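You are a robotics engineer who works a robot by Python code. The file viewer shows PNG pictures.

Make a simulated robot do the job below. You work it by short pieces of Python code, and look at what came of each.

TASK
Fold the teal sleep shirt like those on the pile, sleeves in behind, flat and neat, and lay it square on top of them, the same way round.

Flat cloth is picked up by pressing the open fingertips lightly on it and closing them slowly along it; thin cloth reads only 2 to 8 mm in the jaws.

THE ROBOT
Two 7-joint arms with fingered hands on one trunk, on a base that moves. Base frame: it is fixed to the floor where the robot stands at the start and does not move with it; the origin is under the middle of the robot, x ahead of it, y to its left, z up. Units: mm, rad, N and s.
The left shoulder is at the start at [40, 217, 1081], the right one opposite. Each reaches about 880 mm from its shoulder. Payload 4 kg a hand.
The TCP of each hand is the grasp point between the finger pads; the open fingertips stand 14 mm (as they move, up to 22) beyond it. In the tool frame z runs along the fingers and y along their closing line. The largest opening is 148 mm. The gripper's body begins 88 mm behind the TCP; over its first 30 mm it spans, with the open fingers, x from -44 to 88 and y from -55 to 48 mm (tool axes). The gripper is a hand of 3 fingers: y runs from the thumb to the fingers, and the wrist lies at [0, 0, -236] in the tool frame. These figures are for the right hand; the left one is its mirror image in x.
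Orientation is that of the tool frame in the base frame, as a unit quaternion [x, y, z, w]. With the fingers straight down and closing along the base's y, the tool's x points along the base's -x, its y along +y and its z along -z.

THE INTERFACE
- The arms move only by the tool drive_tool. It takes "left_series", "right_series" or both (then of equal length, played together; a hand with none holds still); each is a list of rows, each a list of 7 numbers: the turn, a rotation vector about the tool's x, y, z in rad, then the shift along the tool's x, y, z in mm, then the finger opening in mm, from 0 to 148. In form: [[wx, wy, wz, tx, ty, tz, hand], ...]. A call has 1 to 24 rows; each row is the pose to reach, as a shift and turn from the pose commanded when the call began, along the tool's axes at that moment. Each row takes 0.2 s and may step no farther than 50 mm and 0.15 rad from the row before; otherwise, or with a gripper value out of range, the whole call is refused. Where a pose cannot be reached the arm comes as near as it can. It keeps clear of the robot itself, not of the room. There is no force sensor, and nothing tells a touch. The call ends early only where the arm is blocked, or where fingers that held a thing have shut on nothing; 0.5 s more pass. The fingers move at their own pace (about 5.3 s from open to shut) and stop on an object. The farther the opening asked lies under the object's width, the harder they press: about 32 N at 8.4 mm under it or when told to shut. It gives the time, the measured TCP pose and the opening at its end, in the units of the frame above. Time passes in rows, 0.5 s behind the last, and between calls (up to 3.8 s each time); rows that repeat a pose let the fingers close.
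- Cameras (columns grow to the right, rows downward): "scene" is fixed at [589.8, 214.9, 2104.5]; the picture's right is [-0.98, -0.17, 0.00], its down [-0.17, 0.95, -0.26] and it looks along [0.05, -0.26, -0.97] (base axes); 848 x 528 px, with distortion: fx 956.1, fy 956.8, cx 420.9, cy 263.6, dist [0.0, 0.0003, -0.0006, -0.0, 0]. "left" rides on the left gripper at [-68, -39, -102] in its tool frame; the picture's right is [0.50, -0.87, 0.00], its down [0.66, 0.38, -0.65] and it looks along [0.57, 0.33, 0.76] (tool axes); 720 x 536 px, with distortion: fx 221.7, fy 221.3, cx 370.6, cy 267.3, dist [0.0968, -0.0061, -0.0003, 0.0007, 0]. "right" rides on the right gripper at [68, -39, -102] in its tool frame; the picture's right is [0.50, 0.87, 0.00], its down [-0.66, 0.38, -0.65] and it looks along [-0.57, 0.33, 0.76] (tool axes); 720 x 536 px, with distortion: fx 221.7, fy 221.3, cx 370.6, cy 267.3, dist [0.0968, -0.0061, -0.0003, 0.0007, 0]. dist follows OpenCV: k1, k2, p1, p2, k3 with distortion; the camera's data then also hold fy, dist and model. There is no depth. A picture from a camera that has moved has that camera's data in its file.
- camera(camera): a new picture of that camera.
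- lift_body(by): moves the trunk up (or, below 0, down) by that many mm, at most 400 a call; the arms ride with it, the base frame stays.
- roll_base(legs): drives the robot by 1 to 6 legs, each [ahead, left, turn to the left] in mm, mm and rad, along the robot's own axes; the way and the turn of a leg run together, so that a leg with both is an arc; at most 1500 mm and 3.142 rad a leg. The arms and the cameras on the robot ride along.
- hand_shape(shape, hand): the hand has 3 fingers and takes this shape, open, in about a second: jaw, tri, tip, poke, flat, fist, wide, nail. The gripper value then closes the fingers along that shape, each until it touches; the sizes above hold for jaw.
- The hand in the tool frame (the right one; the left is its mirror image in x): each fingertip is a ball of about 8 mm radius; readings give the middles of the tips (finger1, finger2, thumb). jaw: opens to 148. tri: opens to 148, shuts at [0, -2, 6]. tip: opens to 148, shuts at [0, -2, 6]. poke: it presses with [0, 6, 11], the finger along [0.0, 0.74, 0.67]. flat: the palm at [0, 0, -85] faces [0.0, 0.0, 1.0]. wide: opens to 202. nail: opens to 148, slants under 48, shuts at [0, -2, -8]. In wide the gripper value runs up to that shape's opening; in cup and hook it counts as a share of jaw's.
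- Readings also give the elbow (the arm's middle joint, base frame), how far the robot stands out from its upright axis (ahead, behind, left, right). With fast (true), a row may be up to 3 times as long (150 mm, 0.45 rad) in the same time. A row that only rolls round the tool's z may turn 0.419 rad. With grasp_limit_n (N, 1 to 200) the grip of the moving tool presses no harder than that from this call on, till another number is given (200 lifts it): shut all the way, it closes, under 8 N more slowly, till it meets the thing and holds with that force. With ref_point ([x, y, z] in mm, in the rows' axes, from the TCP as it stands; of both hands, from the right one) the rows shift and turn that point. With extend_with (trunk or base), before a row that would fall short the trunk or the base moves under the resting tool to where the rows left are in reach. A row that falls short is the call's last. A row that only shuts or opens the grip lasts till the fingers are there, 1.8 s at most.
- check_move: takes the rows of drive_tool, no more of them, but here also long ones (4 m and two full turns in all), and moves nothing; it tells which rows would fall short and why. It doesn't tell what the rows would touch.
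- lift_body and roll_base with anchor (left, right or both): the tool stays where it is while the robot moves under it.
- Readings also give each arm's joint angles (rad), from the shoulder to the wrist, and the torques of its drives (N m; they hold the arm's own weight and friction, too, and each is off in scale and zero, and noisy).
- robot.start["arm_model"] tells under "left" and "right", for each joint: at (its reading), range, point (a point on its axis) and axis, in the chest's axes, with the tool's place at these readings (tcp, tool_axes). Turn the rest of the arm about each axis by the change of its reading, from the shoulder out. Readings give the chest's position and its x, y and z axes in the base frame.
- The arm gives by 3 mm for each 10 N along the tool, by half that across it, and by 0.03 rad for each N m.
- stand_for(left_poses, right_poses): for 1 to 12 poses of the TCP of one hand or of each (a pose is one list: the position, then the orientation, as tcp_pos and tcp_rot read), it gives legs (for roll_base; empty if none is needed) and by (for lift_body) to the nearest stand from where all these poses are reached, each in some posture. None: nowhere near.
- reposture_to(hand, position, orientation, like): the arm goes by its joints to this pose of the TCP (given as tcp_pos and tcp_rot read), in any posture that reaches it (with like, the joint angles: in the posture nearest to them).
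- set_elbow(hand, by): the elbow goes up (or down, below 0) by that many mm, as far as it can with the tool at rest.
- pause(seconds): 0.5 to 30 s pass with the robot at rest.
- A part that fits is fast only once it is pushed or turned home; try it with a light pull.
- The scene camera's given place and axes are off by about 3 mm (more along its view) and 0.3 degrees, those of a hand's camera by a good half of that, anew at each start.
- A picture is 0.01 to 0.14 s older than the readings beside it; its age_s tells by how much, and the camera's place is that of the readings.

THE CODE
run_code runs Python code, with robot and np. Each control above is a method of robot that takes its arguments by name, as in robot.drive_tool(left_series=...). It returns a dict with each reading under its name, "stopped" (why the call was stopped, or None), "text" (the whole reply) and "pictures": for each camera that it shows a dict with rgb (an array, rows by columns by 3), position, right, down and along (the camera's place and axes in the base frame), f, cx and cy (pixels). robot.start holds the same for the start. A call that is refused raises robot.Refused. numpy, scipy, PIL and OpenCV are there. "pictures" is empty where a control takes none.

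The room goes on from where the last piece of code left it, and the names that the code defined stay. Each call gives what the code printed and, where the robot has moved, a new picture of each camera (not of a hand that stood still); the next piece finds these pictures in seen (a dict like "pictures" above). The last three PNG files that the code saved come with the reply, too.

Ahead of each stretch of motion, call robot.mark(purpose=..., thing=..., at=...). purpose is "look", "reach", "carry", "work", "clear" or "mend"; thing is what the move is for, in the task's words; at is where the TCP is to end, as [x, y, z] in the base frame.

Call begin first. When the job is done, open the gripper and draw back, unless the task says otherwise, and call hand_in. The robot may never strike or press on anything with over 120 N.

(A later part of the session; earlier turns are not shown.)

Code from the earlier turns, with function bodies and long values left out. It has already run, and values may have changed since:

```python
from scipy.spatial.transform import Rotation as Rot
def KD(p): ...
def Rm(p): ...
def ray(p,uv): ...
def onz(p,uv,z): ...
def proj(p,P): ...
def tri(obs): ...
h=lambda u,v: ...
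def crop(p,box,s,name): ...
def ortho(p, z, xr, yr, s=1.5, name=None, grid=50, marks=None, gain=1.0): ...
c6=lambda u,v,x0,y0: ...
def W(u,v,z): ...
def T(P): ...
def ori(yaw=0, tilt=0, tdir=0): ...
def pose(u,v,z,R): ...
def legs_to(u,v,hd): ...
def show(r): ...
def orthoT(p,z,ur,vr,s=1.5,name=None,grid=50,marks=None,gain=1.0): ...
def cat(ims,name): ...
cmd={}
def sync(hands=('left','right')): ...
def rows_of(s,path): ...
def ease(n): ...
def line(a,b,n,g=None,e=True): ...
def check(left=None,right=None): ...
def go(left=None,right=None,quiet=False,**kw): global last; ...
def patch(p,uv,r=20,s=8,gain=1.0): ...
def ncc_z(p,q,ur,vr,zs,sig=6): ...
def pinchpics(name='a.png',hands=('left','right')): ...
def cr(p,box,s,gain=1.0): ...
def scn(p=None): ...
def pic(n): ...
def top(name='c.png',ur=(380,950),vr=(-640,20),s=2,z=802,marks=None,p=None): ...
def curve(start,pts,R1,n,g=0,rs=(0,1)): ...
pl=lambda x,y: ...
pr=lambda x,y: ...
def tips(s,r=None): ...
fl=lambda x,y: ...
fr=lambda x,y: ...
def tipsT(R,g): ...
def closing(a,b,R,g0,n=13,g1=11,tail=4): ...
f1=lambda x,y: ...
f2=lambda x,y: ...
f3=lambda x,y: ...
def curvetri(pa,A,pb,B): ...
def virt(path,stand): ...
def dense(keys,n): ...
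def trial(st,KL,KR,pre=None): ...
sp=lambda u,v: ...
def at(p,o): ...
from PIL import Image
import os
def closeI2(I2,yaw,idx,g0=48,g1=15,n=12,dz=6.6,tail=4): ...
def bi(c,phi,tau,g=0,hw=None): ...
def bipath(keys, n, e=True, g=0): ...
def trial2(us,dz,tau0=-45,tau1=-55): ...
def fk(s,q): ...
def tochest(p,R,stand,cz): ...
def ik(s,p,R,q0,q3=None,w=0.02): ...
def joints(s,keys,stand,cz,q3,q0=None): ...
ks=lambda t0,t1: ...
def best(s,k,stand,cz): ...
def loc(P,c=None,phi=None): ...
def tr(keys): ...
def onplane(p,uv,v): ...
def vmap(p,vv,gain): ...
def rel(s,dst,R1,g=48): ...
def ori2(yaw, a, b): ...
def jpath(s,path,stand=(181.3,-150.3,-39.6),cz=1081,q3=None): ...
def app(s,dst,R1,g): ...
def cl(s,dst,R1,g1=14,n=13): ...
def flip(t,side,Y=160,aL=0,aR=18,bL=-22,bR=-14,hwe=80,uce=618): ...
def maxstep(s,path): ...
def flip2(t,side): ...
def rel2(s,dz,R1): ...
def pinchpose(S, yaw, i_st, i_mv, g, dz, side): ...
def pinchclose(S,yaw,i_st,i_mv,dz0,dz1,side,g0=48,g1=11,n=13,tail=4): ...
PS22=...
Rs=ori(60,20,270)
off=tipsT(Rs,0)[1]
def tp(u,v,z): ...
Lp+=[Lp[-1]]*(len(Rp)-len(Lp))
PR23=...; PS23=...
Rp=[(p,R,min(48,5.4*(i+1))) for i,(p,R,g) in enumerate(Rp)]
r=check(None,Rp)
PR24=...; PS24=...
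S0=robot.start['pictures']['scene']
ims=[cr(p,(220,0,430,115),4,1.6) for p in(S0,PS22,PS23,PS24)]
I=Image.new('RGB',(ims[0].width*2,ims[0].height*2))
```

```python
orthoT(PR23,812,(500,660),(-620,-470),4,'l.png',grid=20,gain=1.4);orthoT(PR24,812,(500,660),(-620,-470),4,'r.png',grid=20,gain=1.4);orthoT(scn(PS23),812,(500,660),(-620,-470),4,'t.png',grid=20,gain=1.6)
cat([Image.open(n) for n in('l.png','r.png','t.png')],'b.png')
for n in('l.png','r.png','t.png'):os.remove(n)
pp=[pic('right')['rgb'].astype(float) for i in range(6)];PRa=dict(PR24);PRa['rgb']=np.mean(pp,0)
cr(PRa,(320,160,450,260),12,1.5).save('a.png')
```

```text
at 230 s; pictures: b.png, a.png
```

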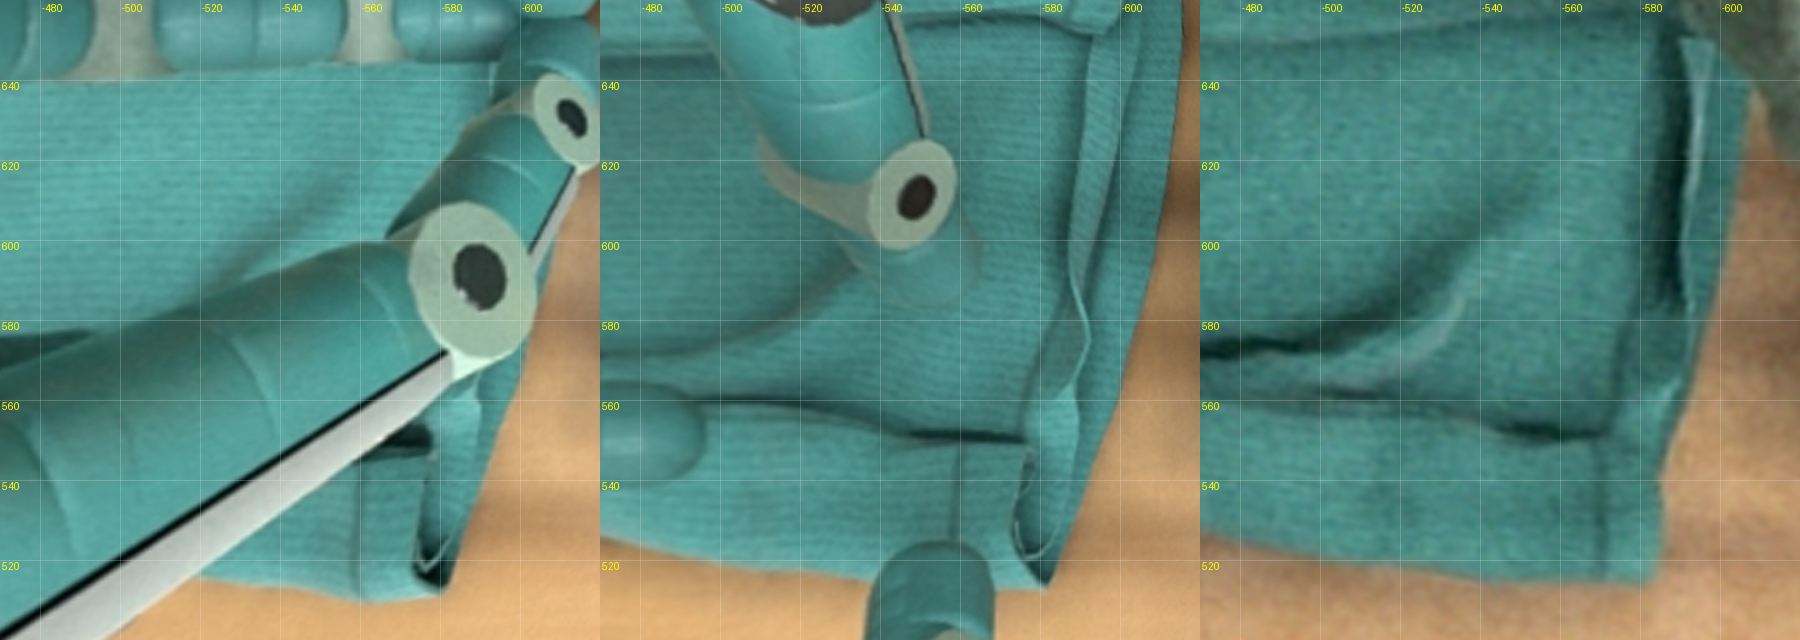

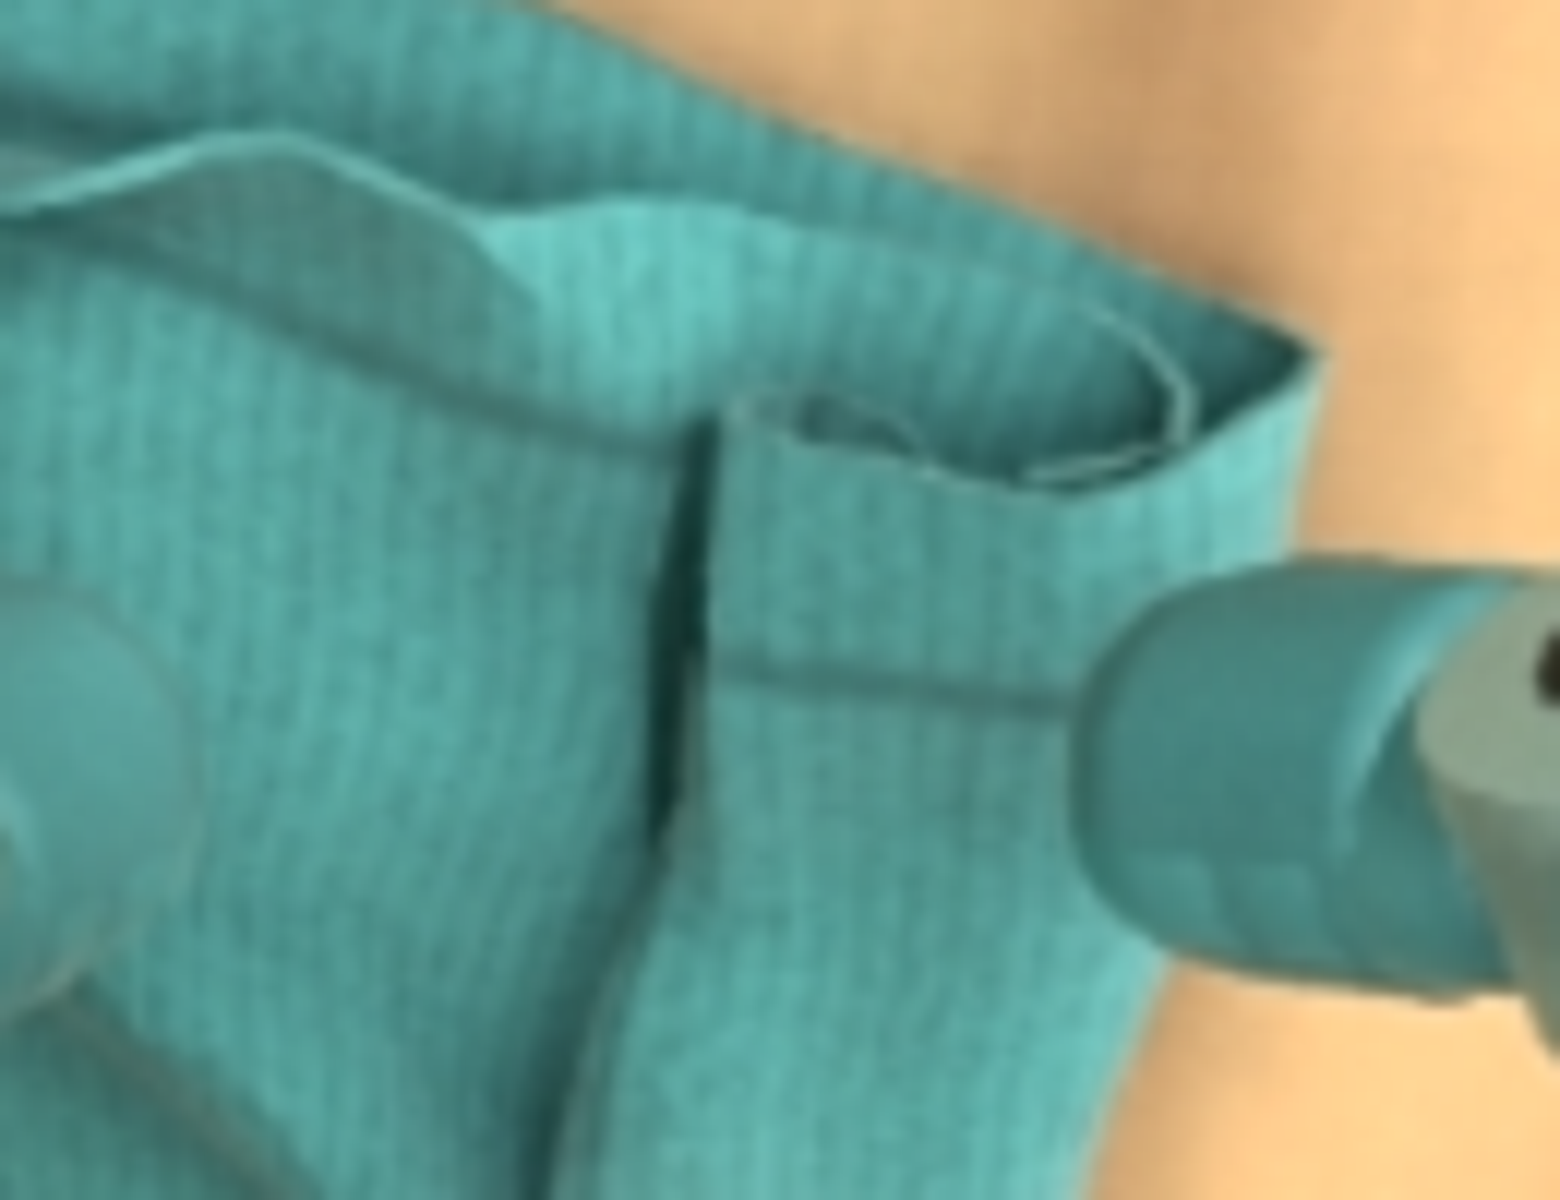

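```python
def pinchmid(M,yaw,i_a,i_b,g,tilt,side):
    # M: middle between digits a and b; digit b is higher by tilt (deg)
    d=np.sqrt(3)*(8+g/2);p,R,_=pinchpose([0,0,0],yaw,i_a,i_b,g,d*np.sin(np.radians(tilt)),side);o=tipsT(R,g)
    return np.array(M,float)-(o[i_a]+o[i_b])/2,R,g
P0=pinchmid([545,-560,826.5],58,2,0,48,19,10);P1=pinchmid([539,-559,821],58,2,0,11,19,10)
print((P0[0]+tipsT(P0[1],48)).round(1),(P1[0]+tipsT(P1[1],11)).round(1))
Rp=line(cmd['right'],P0,6,g=48)+line(P0,P1,12,e=False)+[(P1[0],P1[1],0)]*4
r=check(None,Rp)
if 'every row' in r['text']:
    go(None,Rp,grasp_limit_n=6);print(tips('right').round(1))
    PR25=pic('right')
    cr(PR25,(250,140,490,330),6,1.5).save('a.png')
```

```text
[[ 518.8 -559.1  835.5]
 [ 549.4 -512.9  834.4]
 [ 571.2 -560.9  817.5]] [[ 528.  -558.6  824.8]
 [ 540.8 -539.1  824.3]
 [ 550.  -559.4  817.2]]
every row is in reach
right fingertips at the last pose, as now bent (base frame): [[677.0, -355.0, 828.0], [690.0, -302.0, 827.0], [727.0, -338.0, 810.0]]
stopped None t 235.0 base [ 181.3 -150.3] -19.3 chest z 1079.8
left tcp [ 640.4 -255.4  819.9] gap 76.0 tips [[-39.9, 23.4, 6.3], [39.9, 23.0, 6.6], [-0.8, -45.1, 5.8]] 
   q [1.267, 0.81, -1.244, 2.121, -2.477, 2.197, 2.229] tq [19.05, 1.38, 7.32, 0.83, 0.2, 0.21, -0.25] elbow [ 712.6   12.5 1008. ]
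right tcp [ 542.  -554.3  827.6] gap 12.2 tips [[7.1, 4.1, 3.0], [-5.9, 4.2, 2.5], [-0.4, -10.5, 4.1]] 
   q [1.721, 0.134, -2.051, 1.011, -1.599, 1.918, 0.019] tq [16.11, -3.24, 3.14, -0.94, -0.01, 0.04, -0.09] elbow [ 341.1 -591.1 1121. ]
left meas-cmd [ 0.4 -0.4  0.9] rot err 0.005
right meas-cmd [ 0.5 -0.8 -0.1] rot err 0.005
[[ 534.  -557.5  826.4]
 [ 541.2 -546.7  826.7]
 [ 549.1 -558.6  820. ]]
at 235 s; pictures: scene, right, a.png
```

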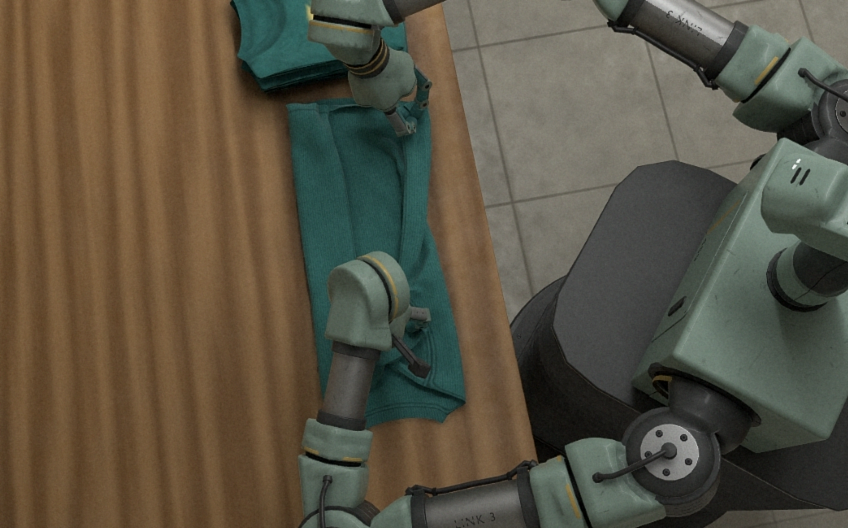

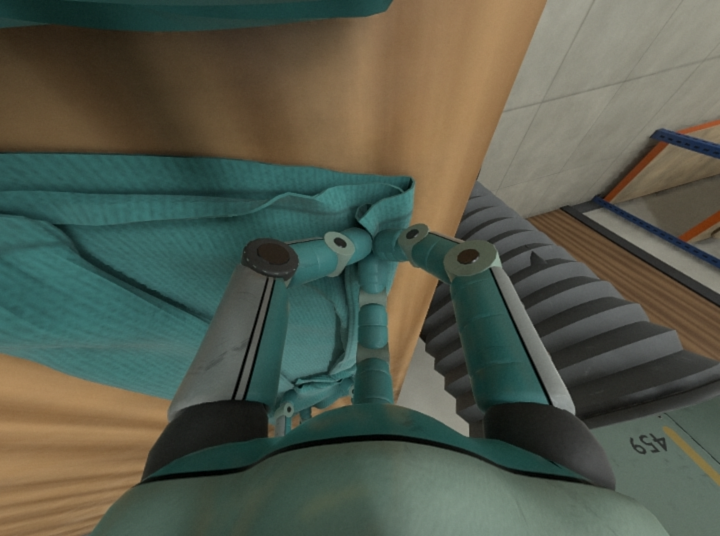

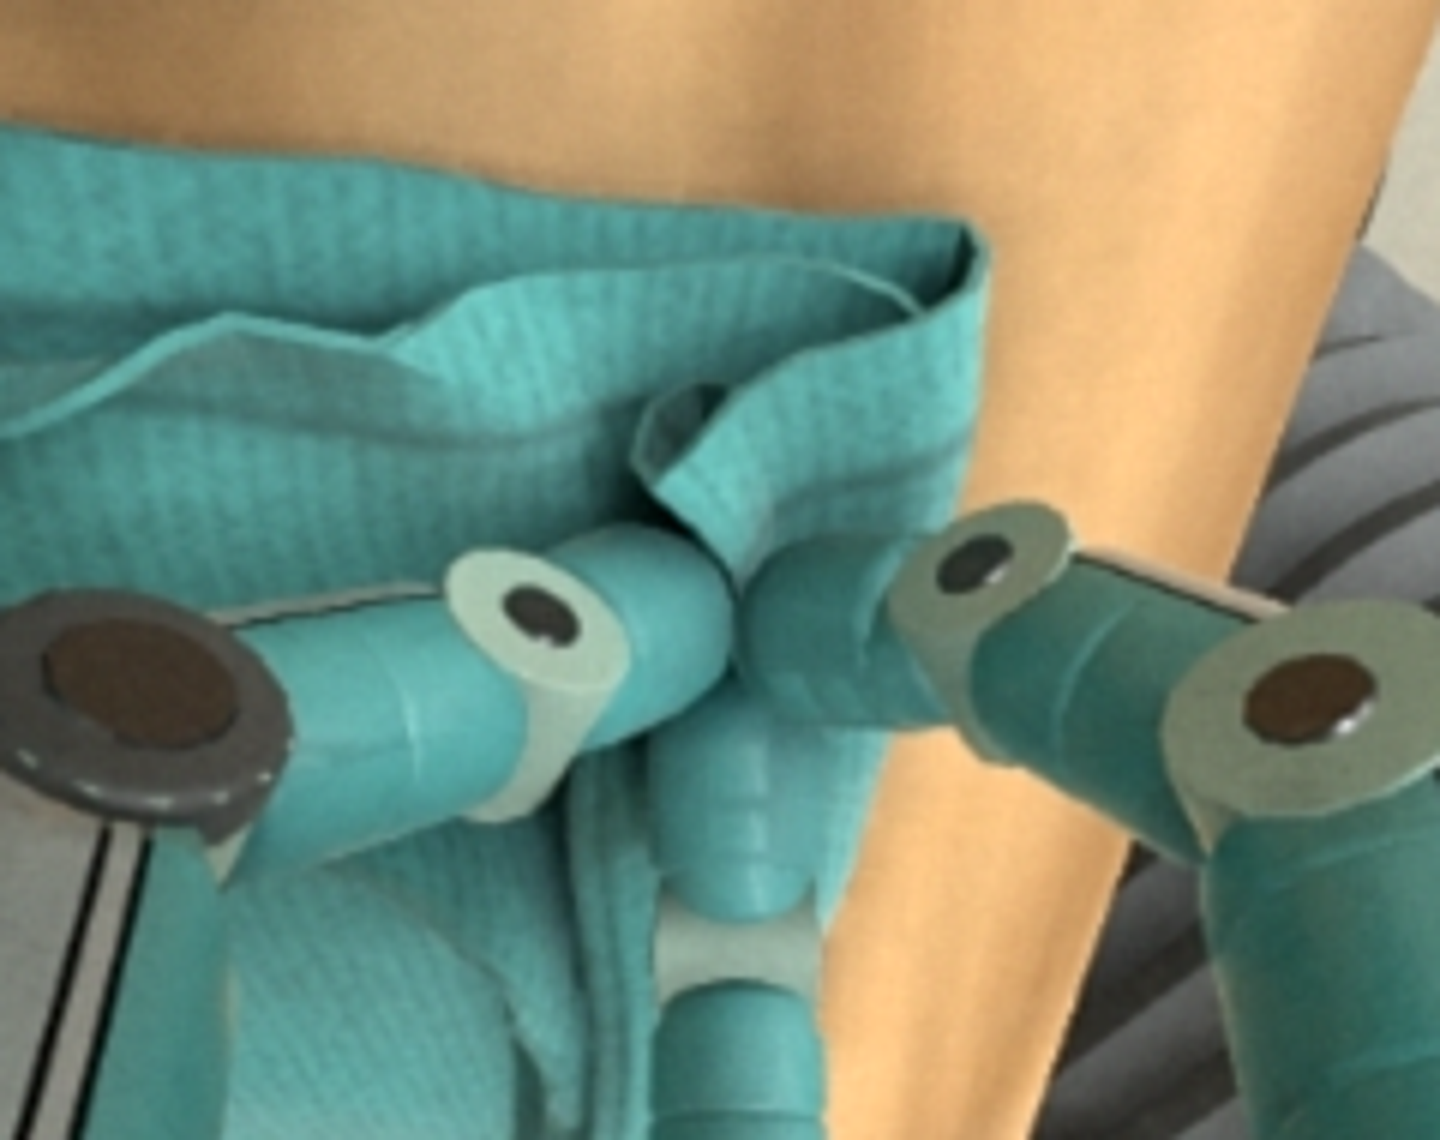

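```python
p,R,_=cmd['right'];R1=Rot.from_euler('z',10,degrees=True)*R
Rp=curve(cmd['right'],[p+[14,-12,11],p+[32,-23,9],p+[47,-28,-2]],R1,9,g=0)
r=check(None,Rp)
if 'every row' in r['text']:
    go(None,Rp)
    PR26=pic('right');PS26=pic('scene')
    top('c.png',ur=(440,820),vr=(-660,-60),s=2.5,z=805,p=PS26)
    cr(PR26,(180,120,560,420),4,1.5).save('a.png')
```

```text
right hand would fall short: row 9 (row 9: the arm is stretched; short by 6.0 mm and 0.017 rad; no clear posture reaches the last pose from here; it does with the base 100.0 mm ahead and 0.0 to the left; it does with the tool turned by [-0.017, -0.262, 0.0] rad about the base axes; with extend_with the robot looks for a place from which the rows are in reach)
right fingertips at the last pose, as now bent (base frame): [[749.0, -348.0, 824.0], [749.0, -335.0, 824.0], [762.0, -342.0, 818.0]]
at 235 s; pictures: scene
```

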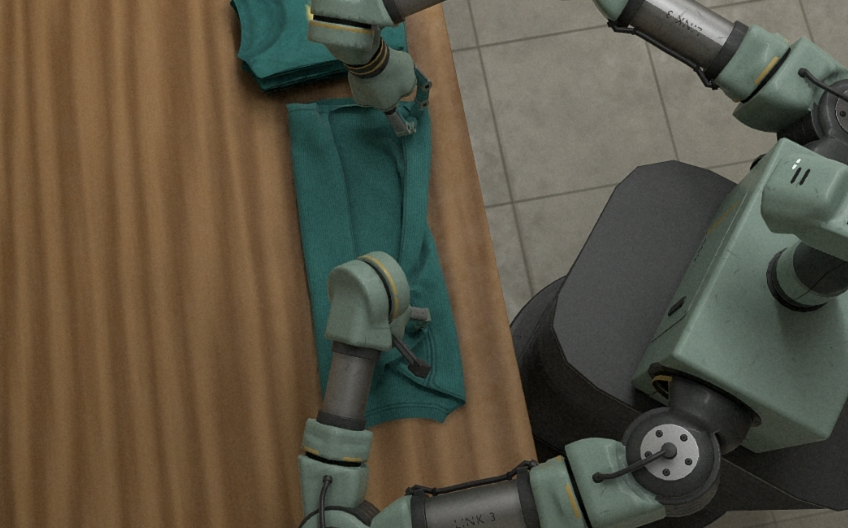

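```python
R1=ori2(68,-13,0)
Rp=curve(cmd['right'],[p+[14,-12,11],p+[32,-23,9],p+[46,-28,-2]],R1,9,g=0)
r=check(None,Rp)
if 'every row' in r['text']:
    go(None,Rp)
    PR26=pic('right');PS26=pic('scene')
    top('c.png',ur=(440,820),vr=(-660,-60),s=2.5,z=805,p=PS26)
    cr(PR26,(180,120,560,420),4,1.5).save('a.png')
```

```text
every row is in reach
right fingertips at the last pose, as now bent (base frame): [[748.0, -349.0, 824.0], [748.0, -336.0, 823.0], [762.0, -343.0, 819.0]]
stopped stopped in row 9 (right hand): the held thing left the tool; the commanded pose is now the measured one t 237.5 base [ 181.3 -150.3] -19.3 chest z 1079.8
left tcp [ 640.8 -255.4  820.3] gap 76.0 tips [[-39.9, 23.4, 6.3], [39.9, 23.0, 6.6], [-0.8, -45.1, 5.8]] 
   q [1.269, 0.81, -1.244, 2.119, -2.475, 2.197, 2.227] tq [20.26, 1.09, 7.45, 0.63, 0.07, 0.2, -0.25] elbow [ 712.3   11.6 1009. ]
right tcp [ 585.7 -581.3  827.8] gap 0.0 tips [[7.1, 4.1, 6.0], [-6.0, 3.4, 6.5], [-0.4, -6.6, 7.0]] 
   q [1.726, 0.035, -2.089, 0.866, -1.676, 1.854, -0.164] tq [16.69, -2.39, 2.7, -1.07, -0.15, -0.05, -0.05] elbow [ 364.2 -563.3 1122. ]
left meas-cmd [ 0.8 -0.4  1.3] rot err 0.004
right meas-cmd [-1.8  0.2  2.1] rot err 0.02
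t: 237.5
left_tcp_pos: [689.6, -17.2, 820.3]
left_tcp_rot: [0.996, -0.085, 0.0, 0.002]
left_finger_gap: 76.0
left_shape: jaw
left_fingertips: [[-39.9, 23.4, 6.3], [39.9, 23.0, 6.6], [-0.8, -45.1, 5.8]]
left_joint angles: [1.269, 0.81, -1.244, 2.119, -2.475, 2.197, 2.227]
left_joint torques: [20.26, 1.09, 7.45, 0.63, 0.07, 0.2, -0.25]
left_elbow: [664.0, 258.0, 1009.0]
right_tcp_pos: [751.0, -342.0, 827.8]
right_tcp_rot: [-0.687, 0.717, 0.053, -0.105]
right_finger_gap: 0.0
right_shape: jaw
right_fingertips: [[7.1, 4.1, 6.0], [-6.0, 3.4, 6.5], [-0.4, -6.6, 7.0]]
right_joint angles: [1.726, 0.035, -2.089, 0.866, -1.676, 1.854, -0.164]
right_joint torques: [16.69, -2.39, 2.7, -1.07, -0.15, -0.05, -0.05]
right_elbow: [537.0, -402.0, 1122.0]
right joints allow a turn about the tool's z of: [3.142, -2.793]
trunk travel left (down, up): [-250.0, 255.0]
robot x, y, heading: [222.2, -78.1, -0.337]
stands out: [690.0, 280.0, 530.0, 280.0]
chest position: [229.4, -76.1, 1079.8]
chest axes: [[0.9427, -0.3337, -0.0048], [0.3337, 0.9427, -0.001], [0.0049, -0.0007, 1.0]]
stopped in row 9 (right hand): the held thing left the tool; the commanded pose is now the measured one
at 238 s; pictures: scene, right, c.png, a.png
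```

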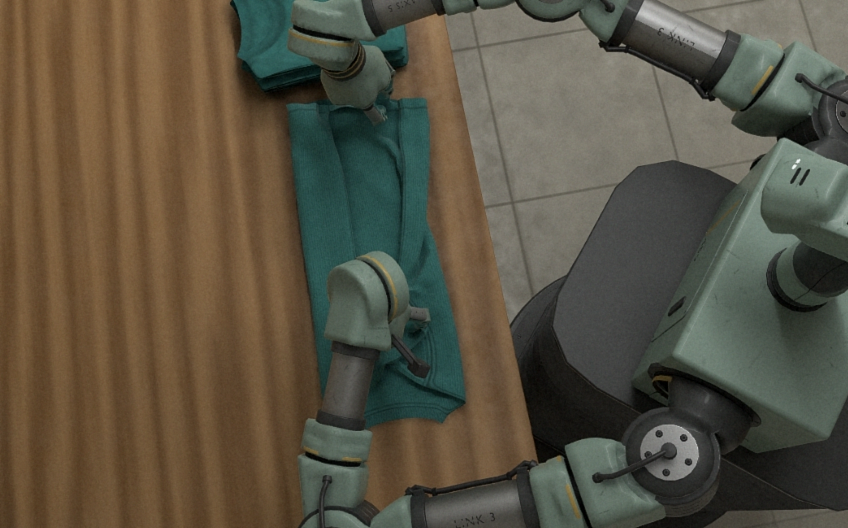

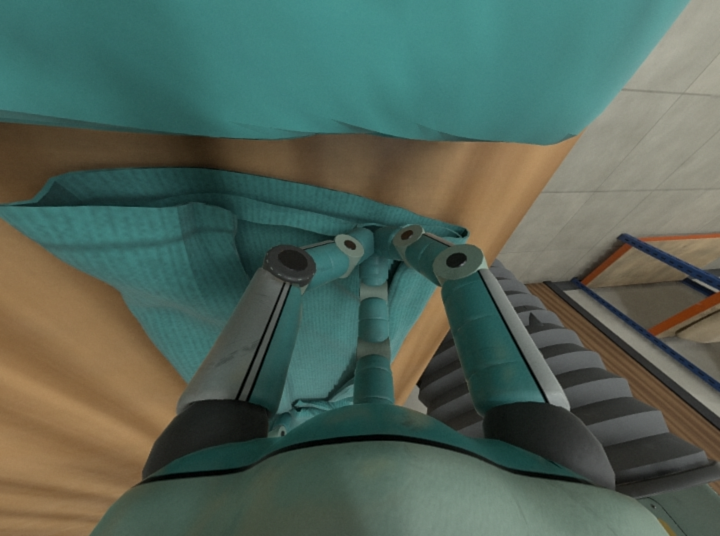

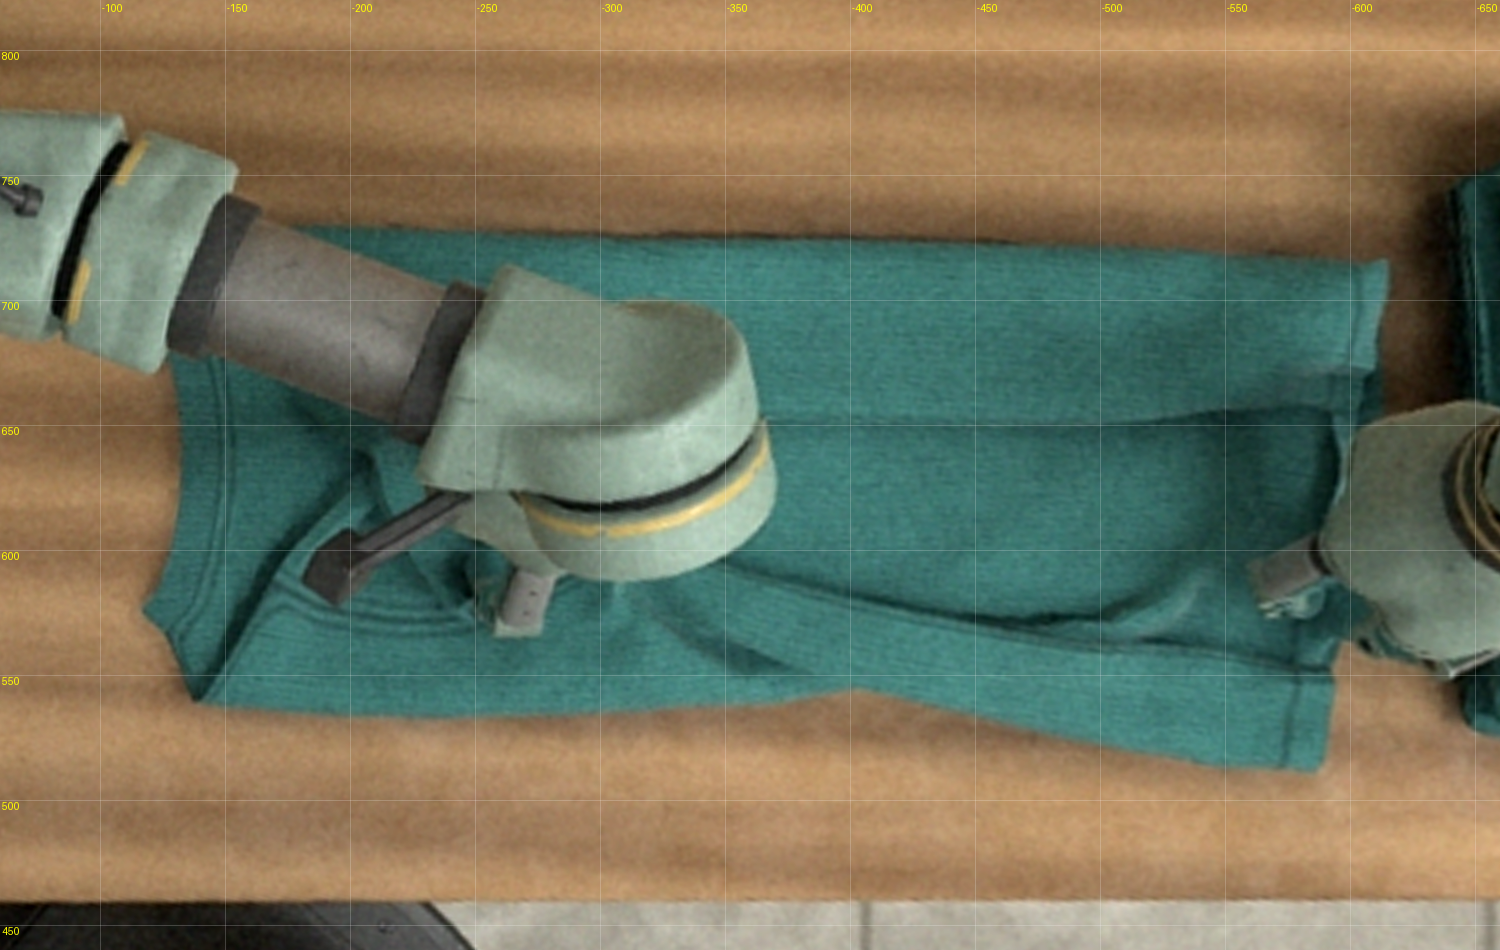

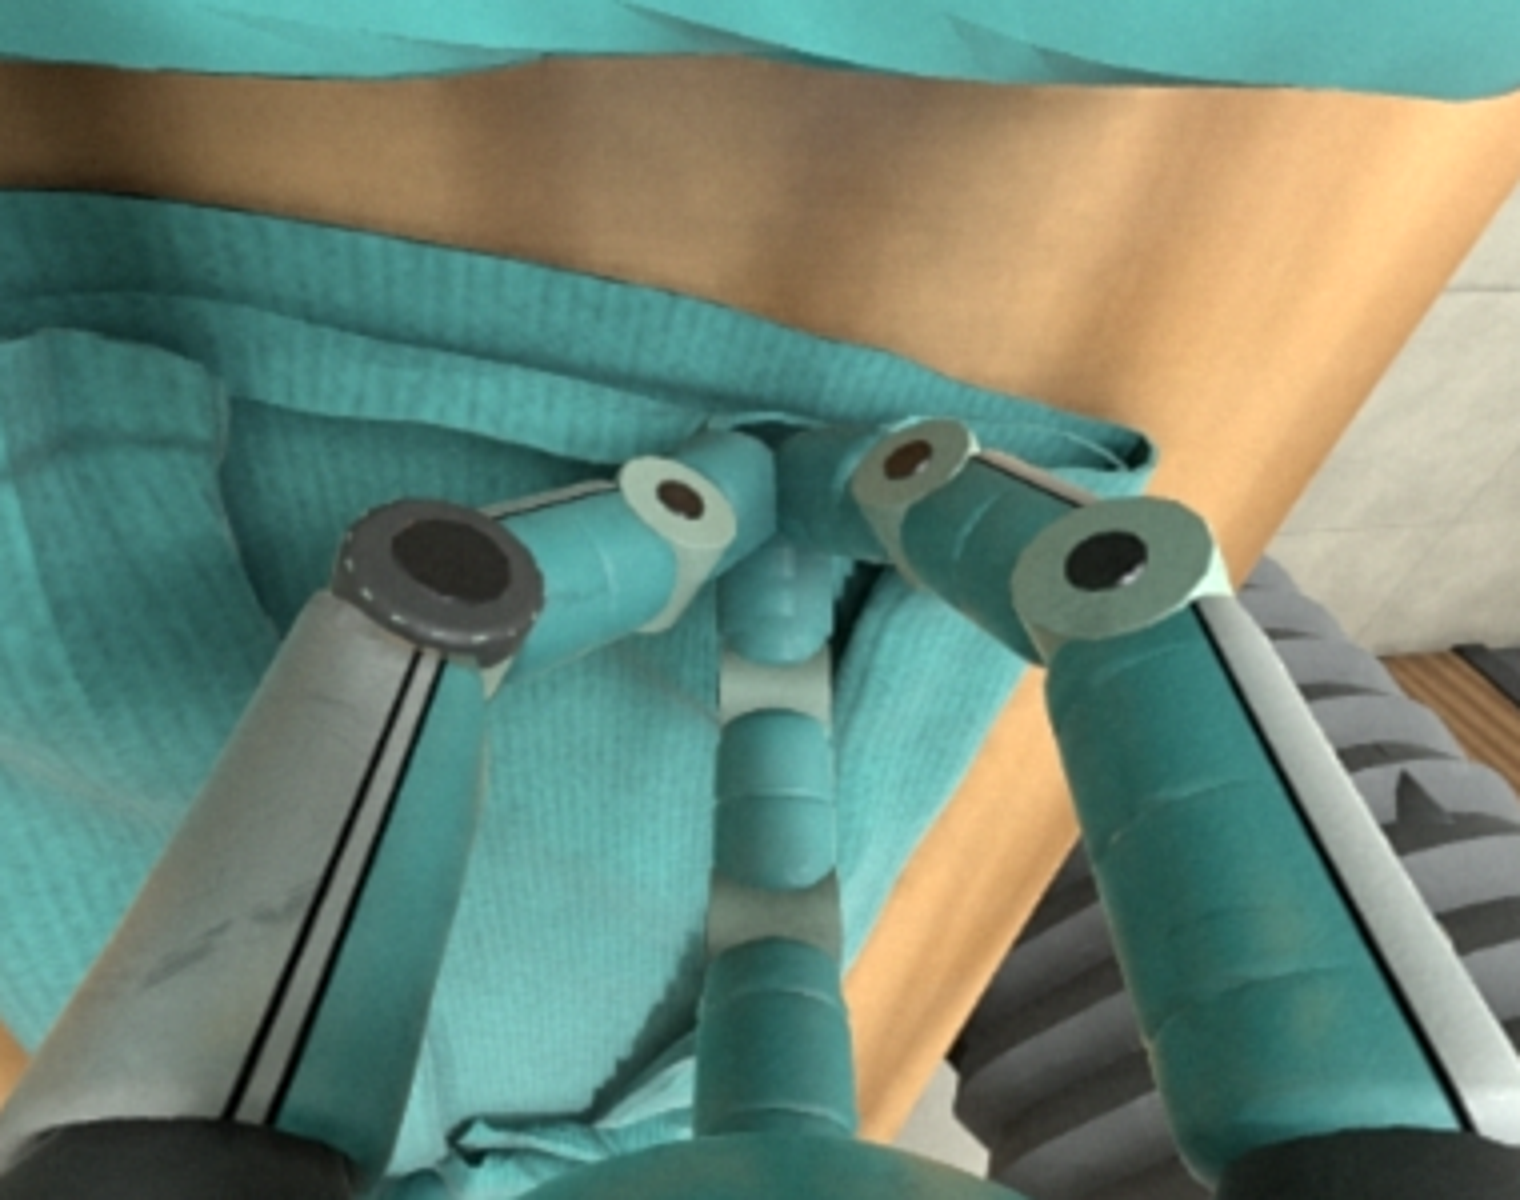

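```python
sync(('right',));cmd['right']=(cmd['right'][0],cmd['right'][1],0)
Rs=ori(62,27,272);off=tipsT(Rs,0)[1];print(tipsT(Rs,0))
p=cmd['right'][0]
Rp=curve(cmd['right'],[p+[-3,16,22],tp(566,-470,862),tp(562,-405,846)],Rs,9,g=0)
Rp+=[(tp(*q),Rs,0) for q in((561,-396,830),(562,-396,818),(569,-402,815),(578,-412,815),(584,-427,814.5),(586,-446,814),(586,-467,814),(586,-489,814),(586,-511,814),(586,-533,814),(586,-554,814),(586,-573,814),(586,-588,815),(586,-594,824),(586,-588,852))]
print(len(Rp),maxstep('right',Rp))
r=check(None,Rp)
if 'every row' in r['text']:
    robot.mark(purpose='mend',thing='teal sleep shirt, near flap',at=list(map(float,W(586,-590,858))))
    go(None,Rp)
    PR27=pic('right');PS27=pic('scene')
    top('c.png',ur=(440,820),vr=(-660,-60),s=2.5,z=805,p=PS27)
    cr(PR27,(180,140,560,430),4,1.5).save('a.png')
```

```text
[[-6.7 -6.5 -3.5]
 [-0.2  4.4 -9. ]
 [ 7.1 -6.  -3.5]]
24 (np.float64(29.7), 0.082)
every row is in reach
right fingertips at the last pose, as now bent (base frame): [[751.0, -361.0, 858.0], [753.0, -350.0, 852.0], [762.0, -356.0, 856.0]]
stopped None t 243.4 base [ 181.3 -150.3] -19.3 chest z 1080.1
left tcp [ 640.8 -255.   820.1] gap 76.0 tips [[-39.9, 23.5, 4.7], [39.9, 22.7, 5.3], [-0.8, -45.1, 5.8]] 
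   q [1.269, 0.81, -1.246, 2.119, -2.475, 2.197, 2.227] tq [19.73, 1.04, 7.67, 0.53, 0.19, 0.27, -0.28] elbow [ 712.3   11.6 1009. ]
right tcp [ 585.4 -592.1  860.6] gap 0.0 tips [[5.4, 2.4, 6.5], [-6.0, 4.6, 6.6], [-0.2, -7.8, 5.9]] 
   q [1.749, 0.173, -1.878, 1.468, -2.386, 1.904, 0.473] tq [15.94, -2.86, 3.88, -0.83, -0.38, -0.08, -0.11] elbow [ 331.1 -598.  1137. ]
left meas-cmd [0.8 0.  1.1] rot err 0.004
right meas-cmd [-0.8  0.3 -0.4] rot err 0.005
at 243 s; pictures: scene, right, c.png, a.png
```

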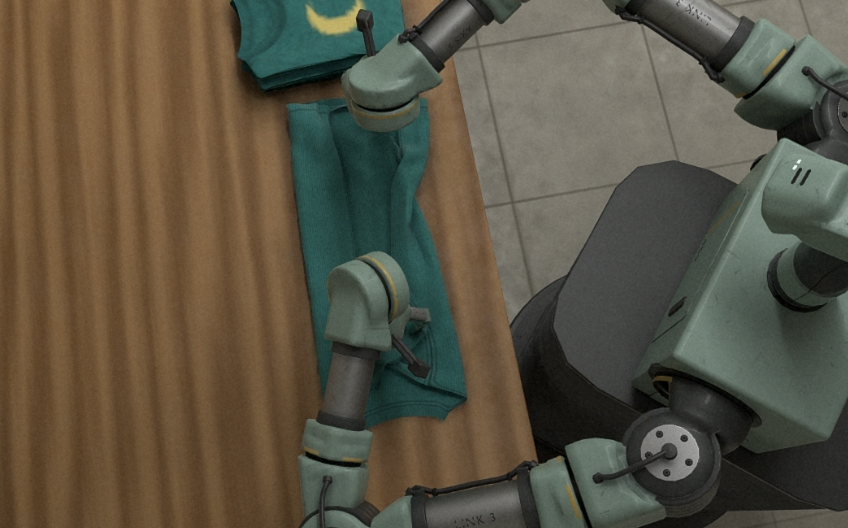

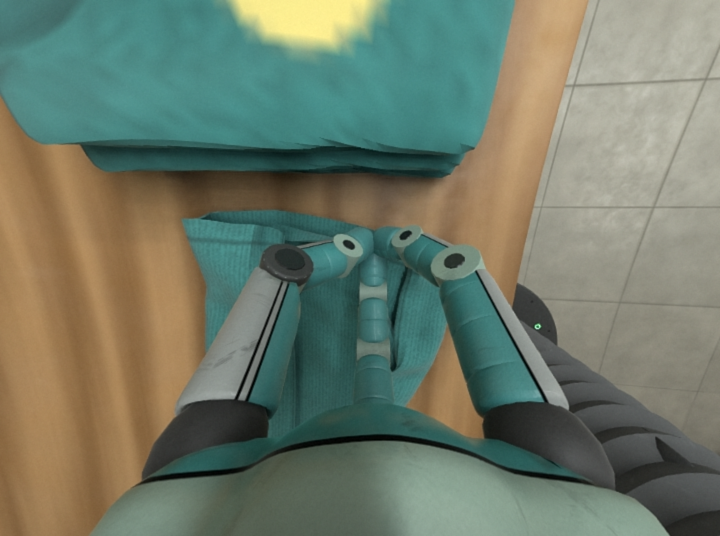

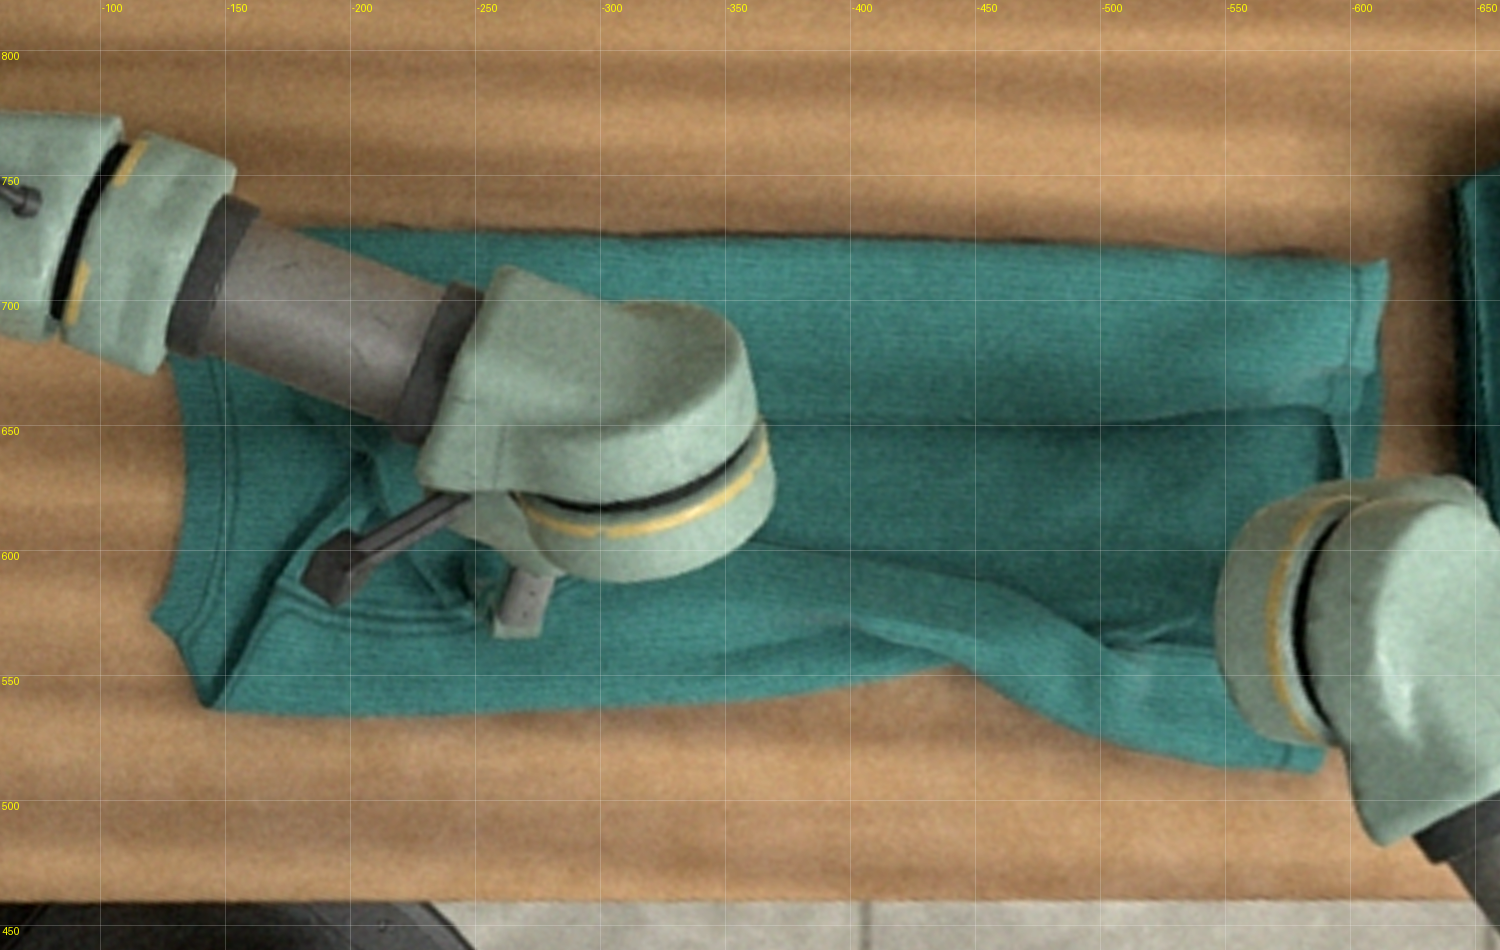

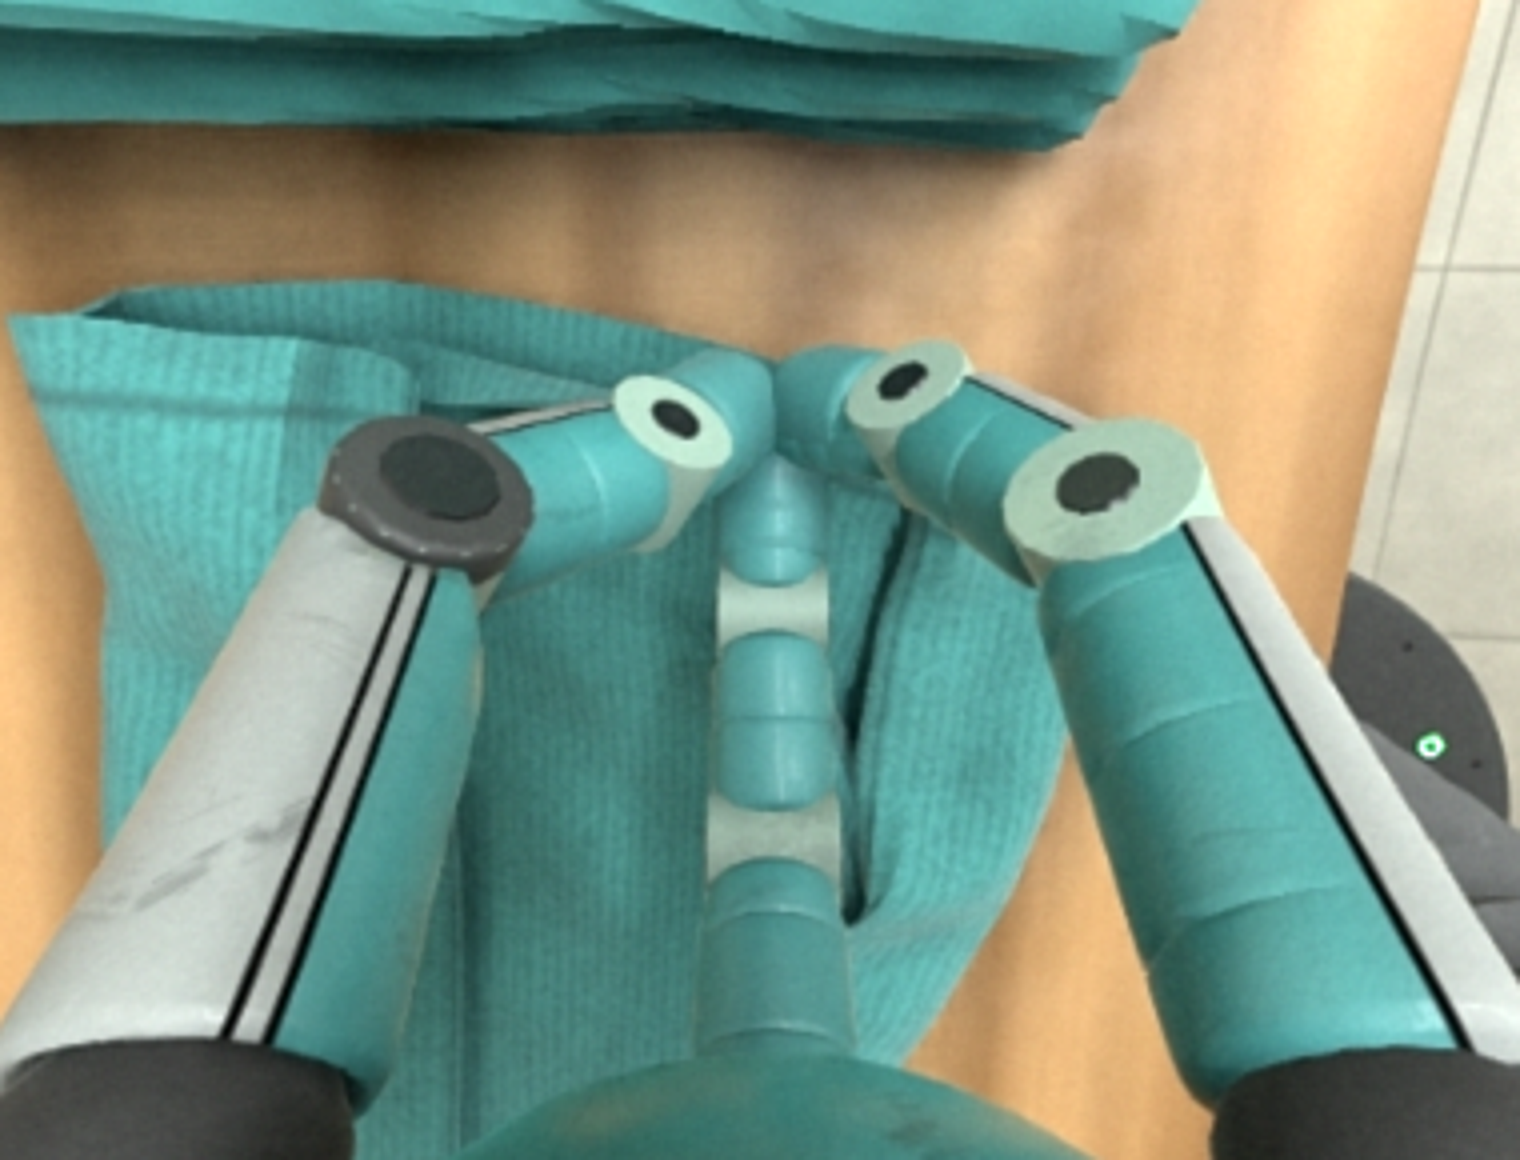

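```python
RLn=ori2(58,0,8);RRn=ori2(56,0,8)
p=cmd['left'][0]
Lp=[(p+[0,0,8],cmd['left'][1],76),(p+[0,-2,24],cmd['left'][1],74)]
Lp+=curve(Lp[-1],[p+[-20,-55,58],(592,-402,872)],RLn,15,g=0)
Lp=Lp[:2]+[(a,b,max(48,74-3*(i+1))) for i,(a,b,g) in enumerate(Lp[2:])]
Rp=line(cmd['right'],(np.array([552,-553,866.]),RRn,48),12);Rp+=[Rp[-1]]*(len(Lp)-len(Rp))
print(maxstep('left',Lp),maxstep('right',Rp))
r=check(Lp,Rp)
if 'every row' in r['text']:
    robot.mark(purpose='mend',thing='teal sleep shirt, near flap seam',at=list(map(float,W(578,-415,820))))
    go(Lp,Rp)
    PL28=pic('left');PR28=pic('right');PS28=pic('scene')
    top('c.png',ur=(440,820),vr=(-660,-60),s=2.5,z=805,p=PS28)
    orthoT(PL28,812,(490,680),(-630,-330),3,'l.png',grid=20,gain=2.2);orthoT(PR28,812,(490,680),(-630,-330),3,'r.png',grid=20,gain=1.4)
    cat([Image.open(n) for n in('l.png','r.png')],'b.png')
    for n in('l.png','r.png'):os.remove(n)
    print(T(PL28['position']),T(PR28['position']))
```

```text
(np.float64(16.1), 0.142) (np.float64(5.7), 0.068)
every row is in reach
left fingertips at the last pose, as now bent (base frame): [[680.0, -128.0, 875.0], [664.0, -205.0, 866.0], [739.0, -180.0, 864.0]]
right fingertips at the last pose, as now bent (base frame): [[704.0, -332.0, 860.0], [706.0, -320.0, 861.0], [715.0, -328.0, 860.0]]
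stopped None t 247.6 base [ 181.3 -150.3] -19.3 chest z 1080.1
left tcp [ 591.5 -402.7  873.9] gap 48.4 tips [[-27.3, 16.1, 6.1], [28.1, 16.7, 5.8], [0.5, -32.8, 6.1]] 
   q [1.651, 0.325, -1.592, 1.651, -2.143, 2.08, 0.759] tq [25.93, 0.11, 9.67, -0.07, 0.18, 0.14, -0.2] elbow [ 682.4 -167.1 1109. ]
right tcp [ 550.7 -553.5  866.1] gap 47.2 tips [[26.7, 15.9, 6.3], [-27.7, 15.2, 5.9], [0.4, -31.7, 5.6]] 
   q [1.616, 0.382, -1.576, 1.419, -2.0, 1.873, 0.34] tq [15.61, -3.06, 4.19, 0.34, -0.07, -0.17, -0.09] elbow [ 275.4 -647.8 1096.9]
left meas-cmd [-0.5 -0.7  1.9] rot err 0.007
right meas-cmd [-1.3 -0.5  0.1] rot err 0.006
[ 661.3 -379.7  979.5] [ 545.  -645.3  956.9]
at 248 s; pictures: scene, right, left, c.png, b.png
```

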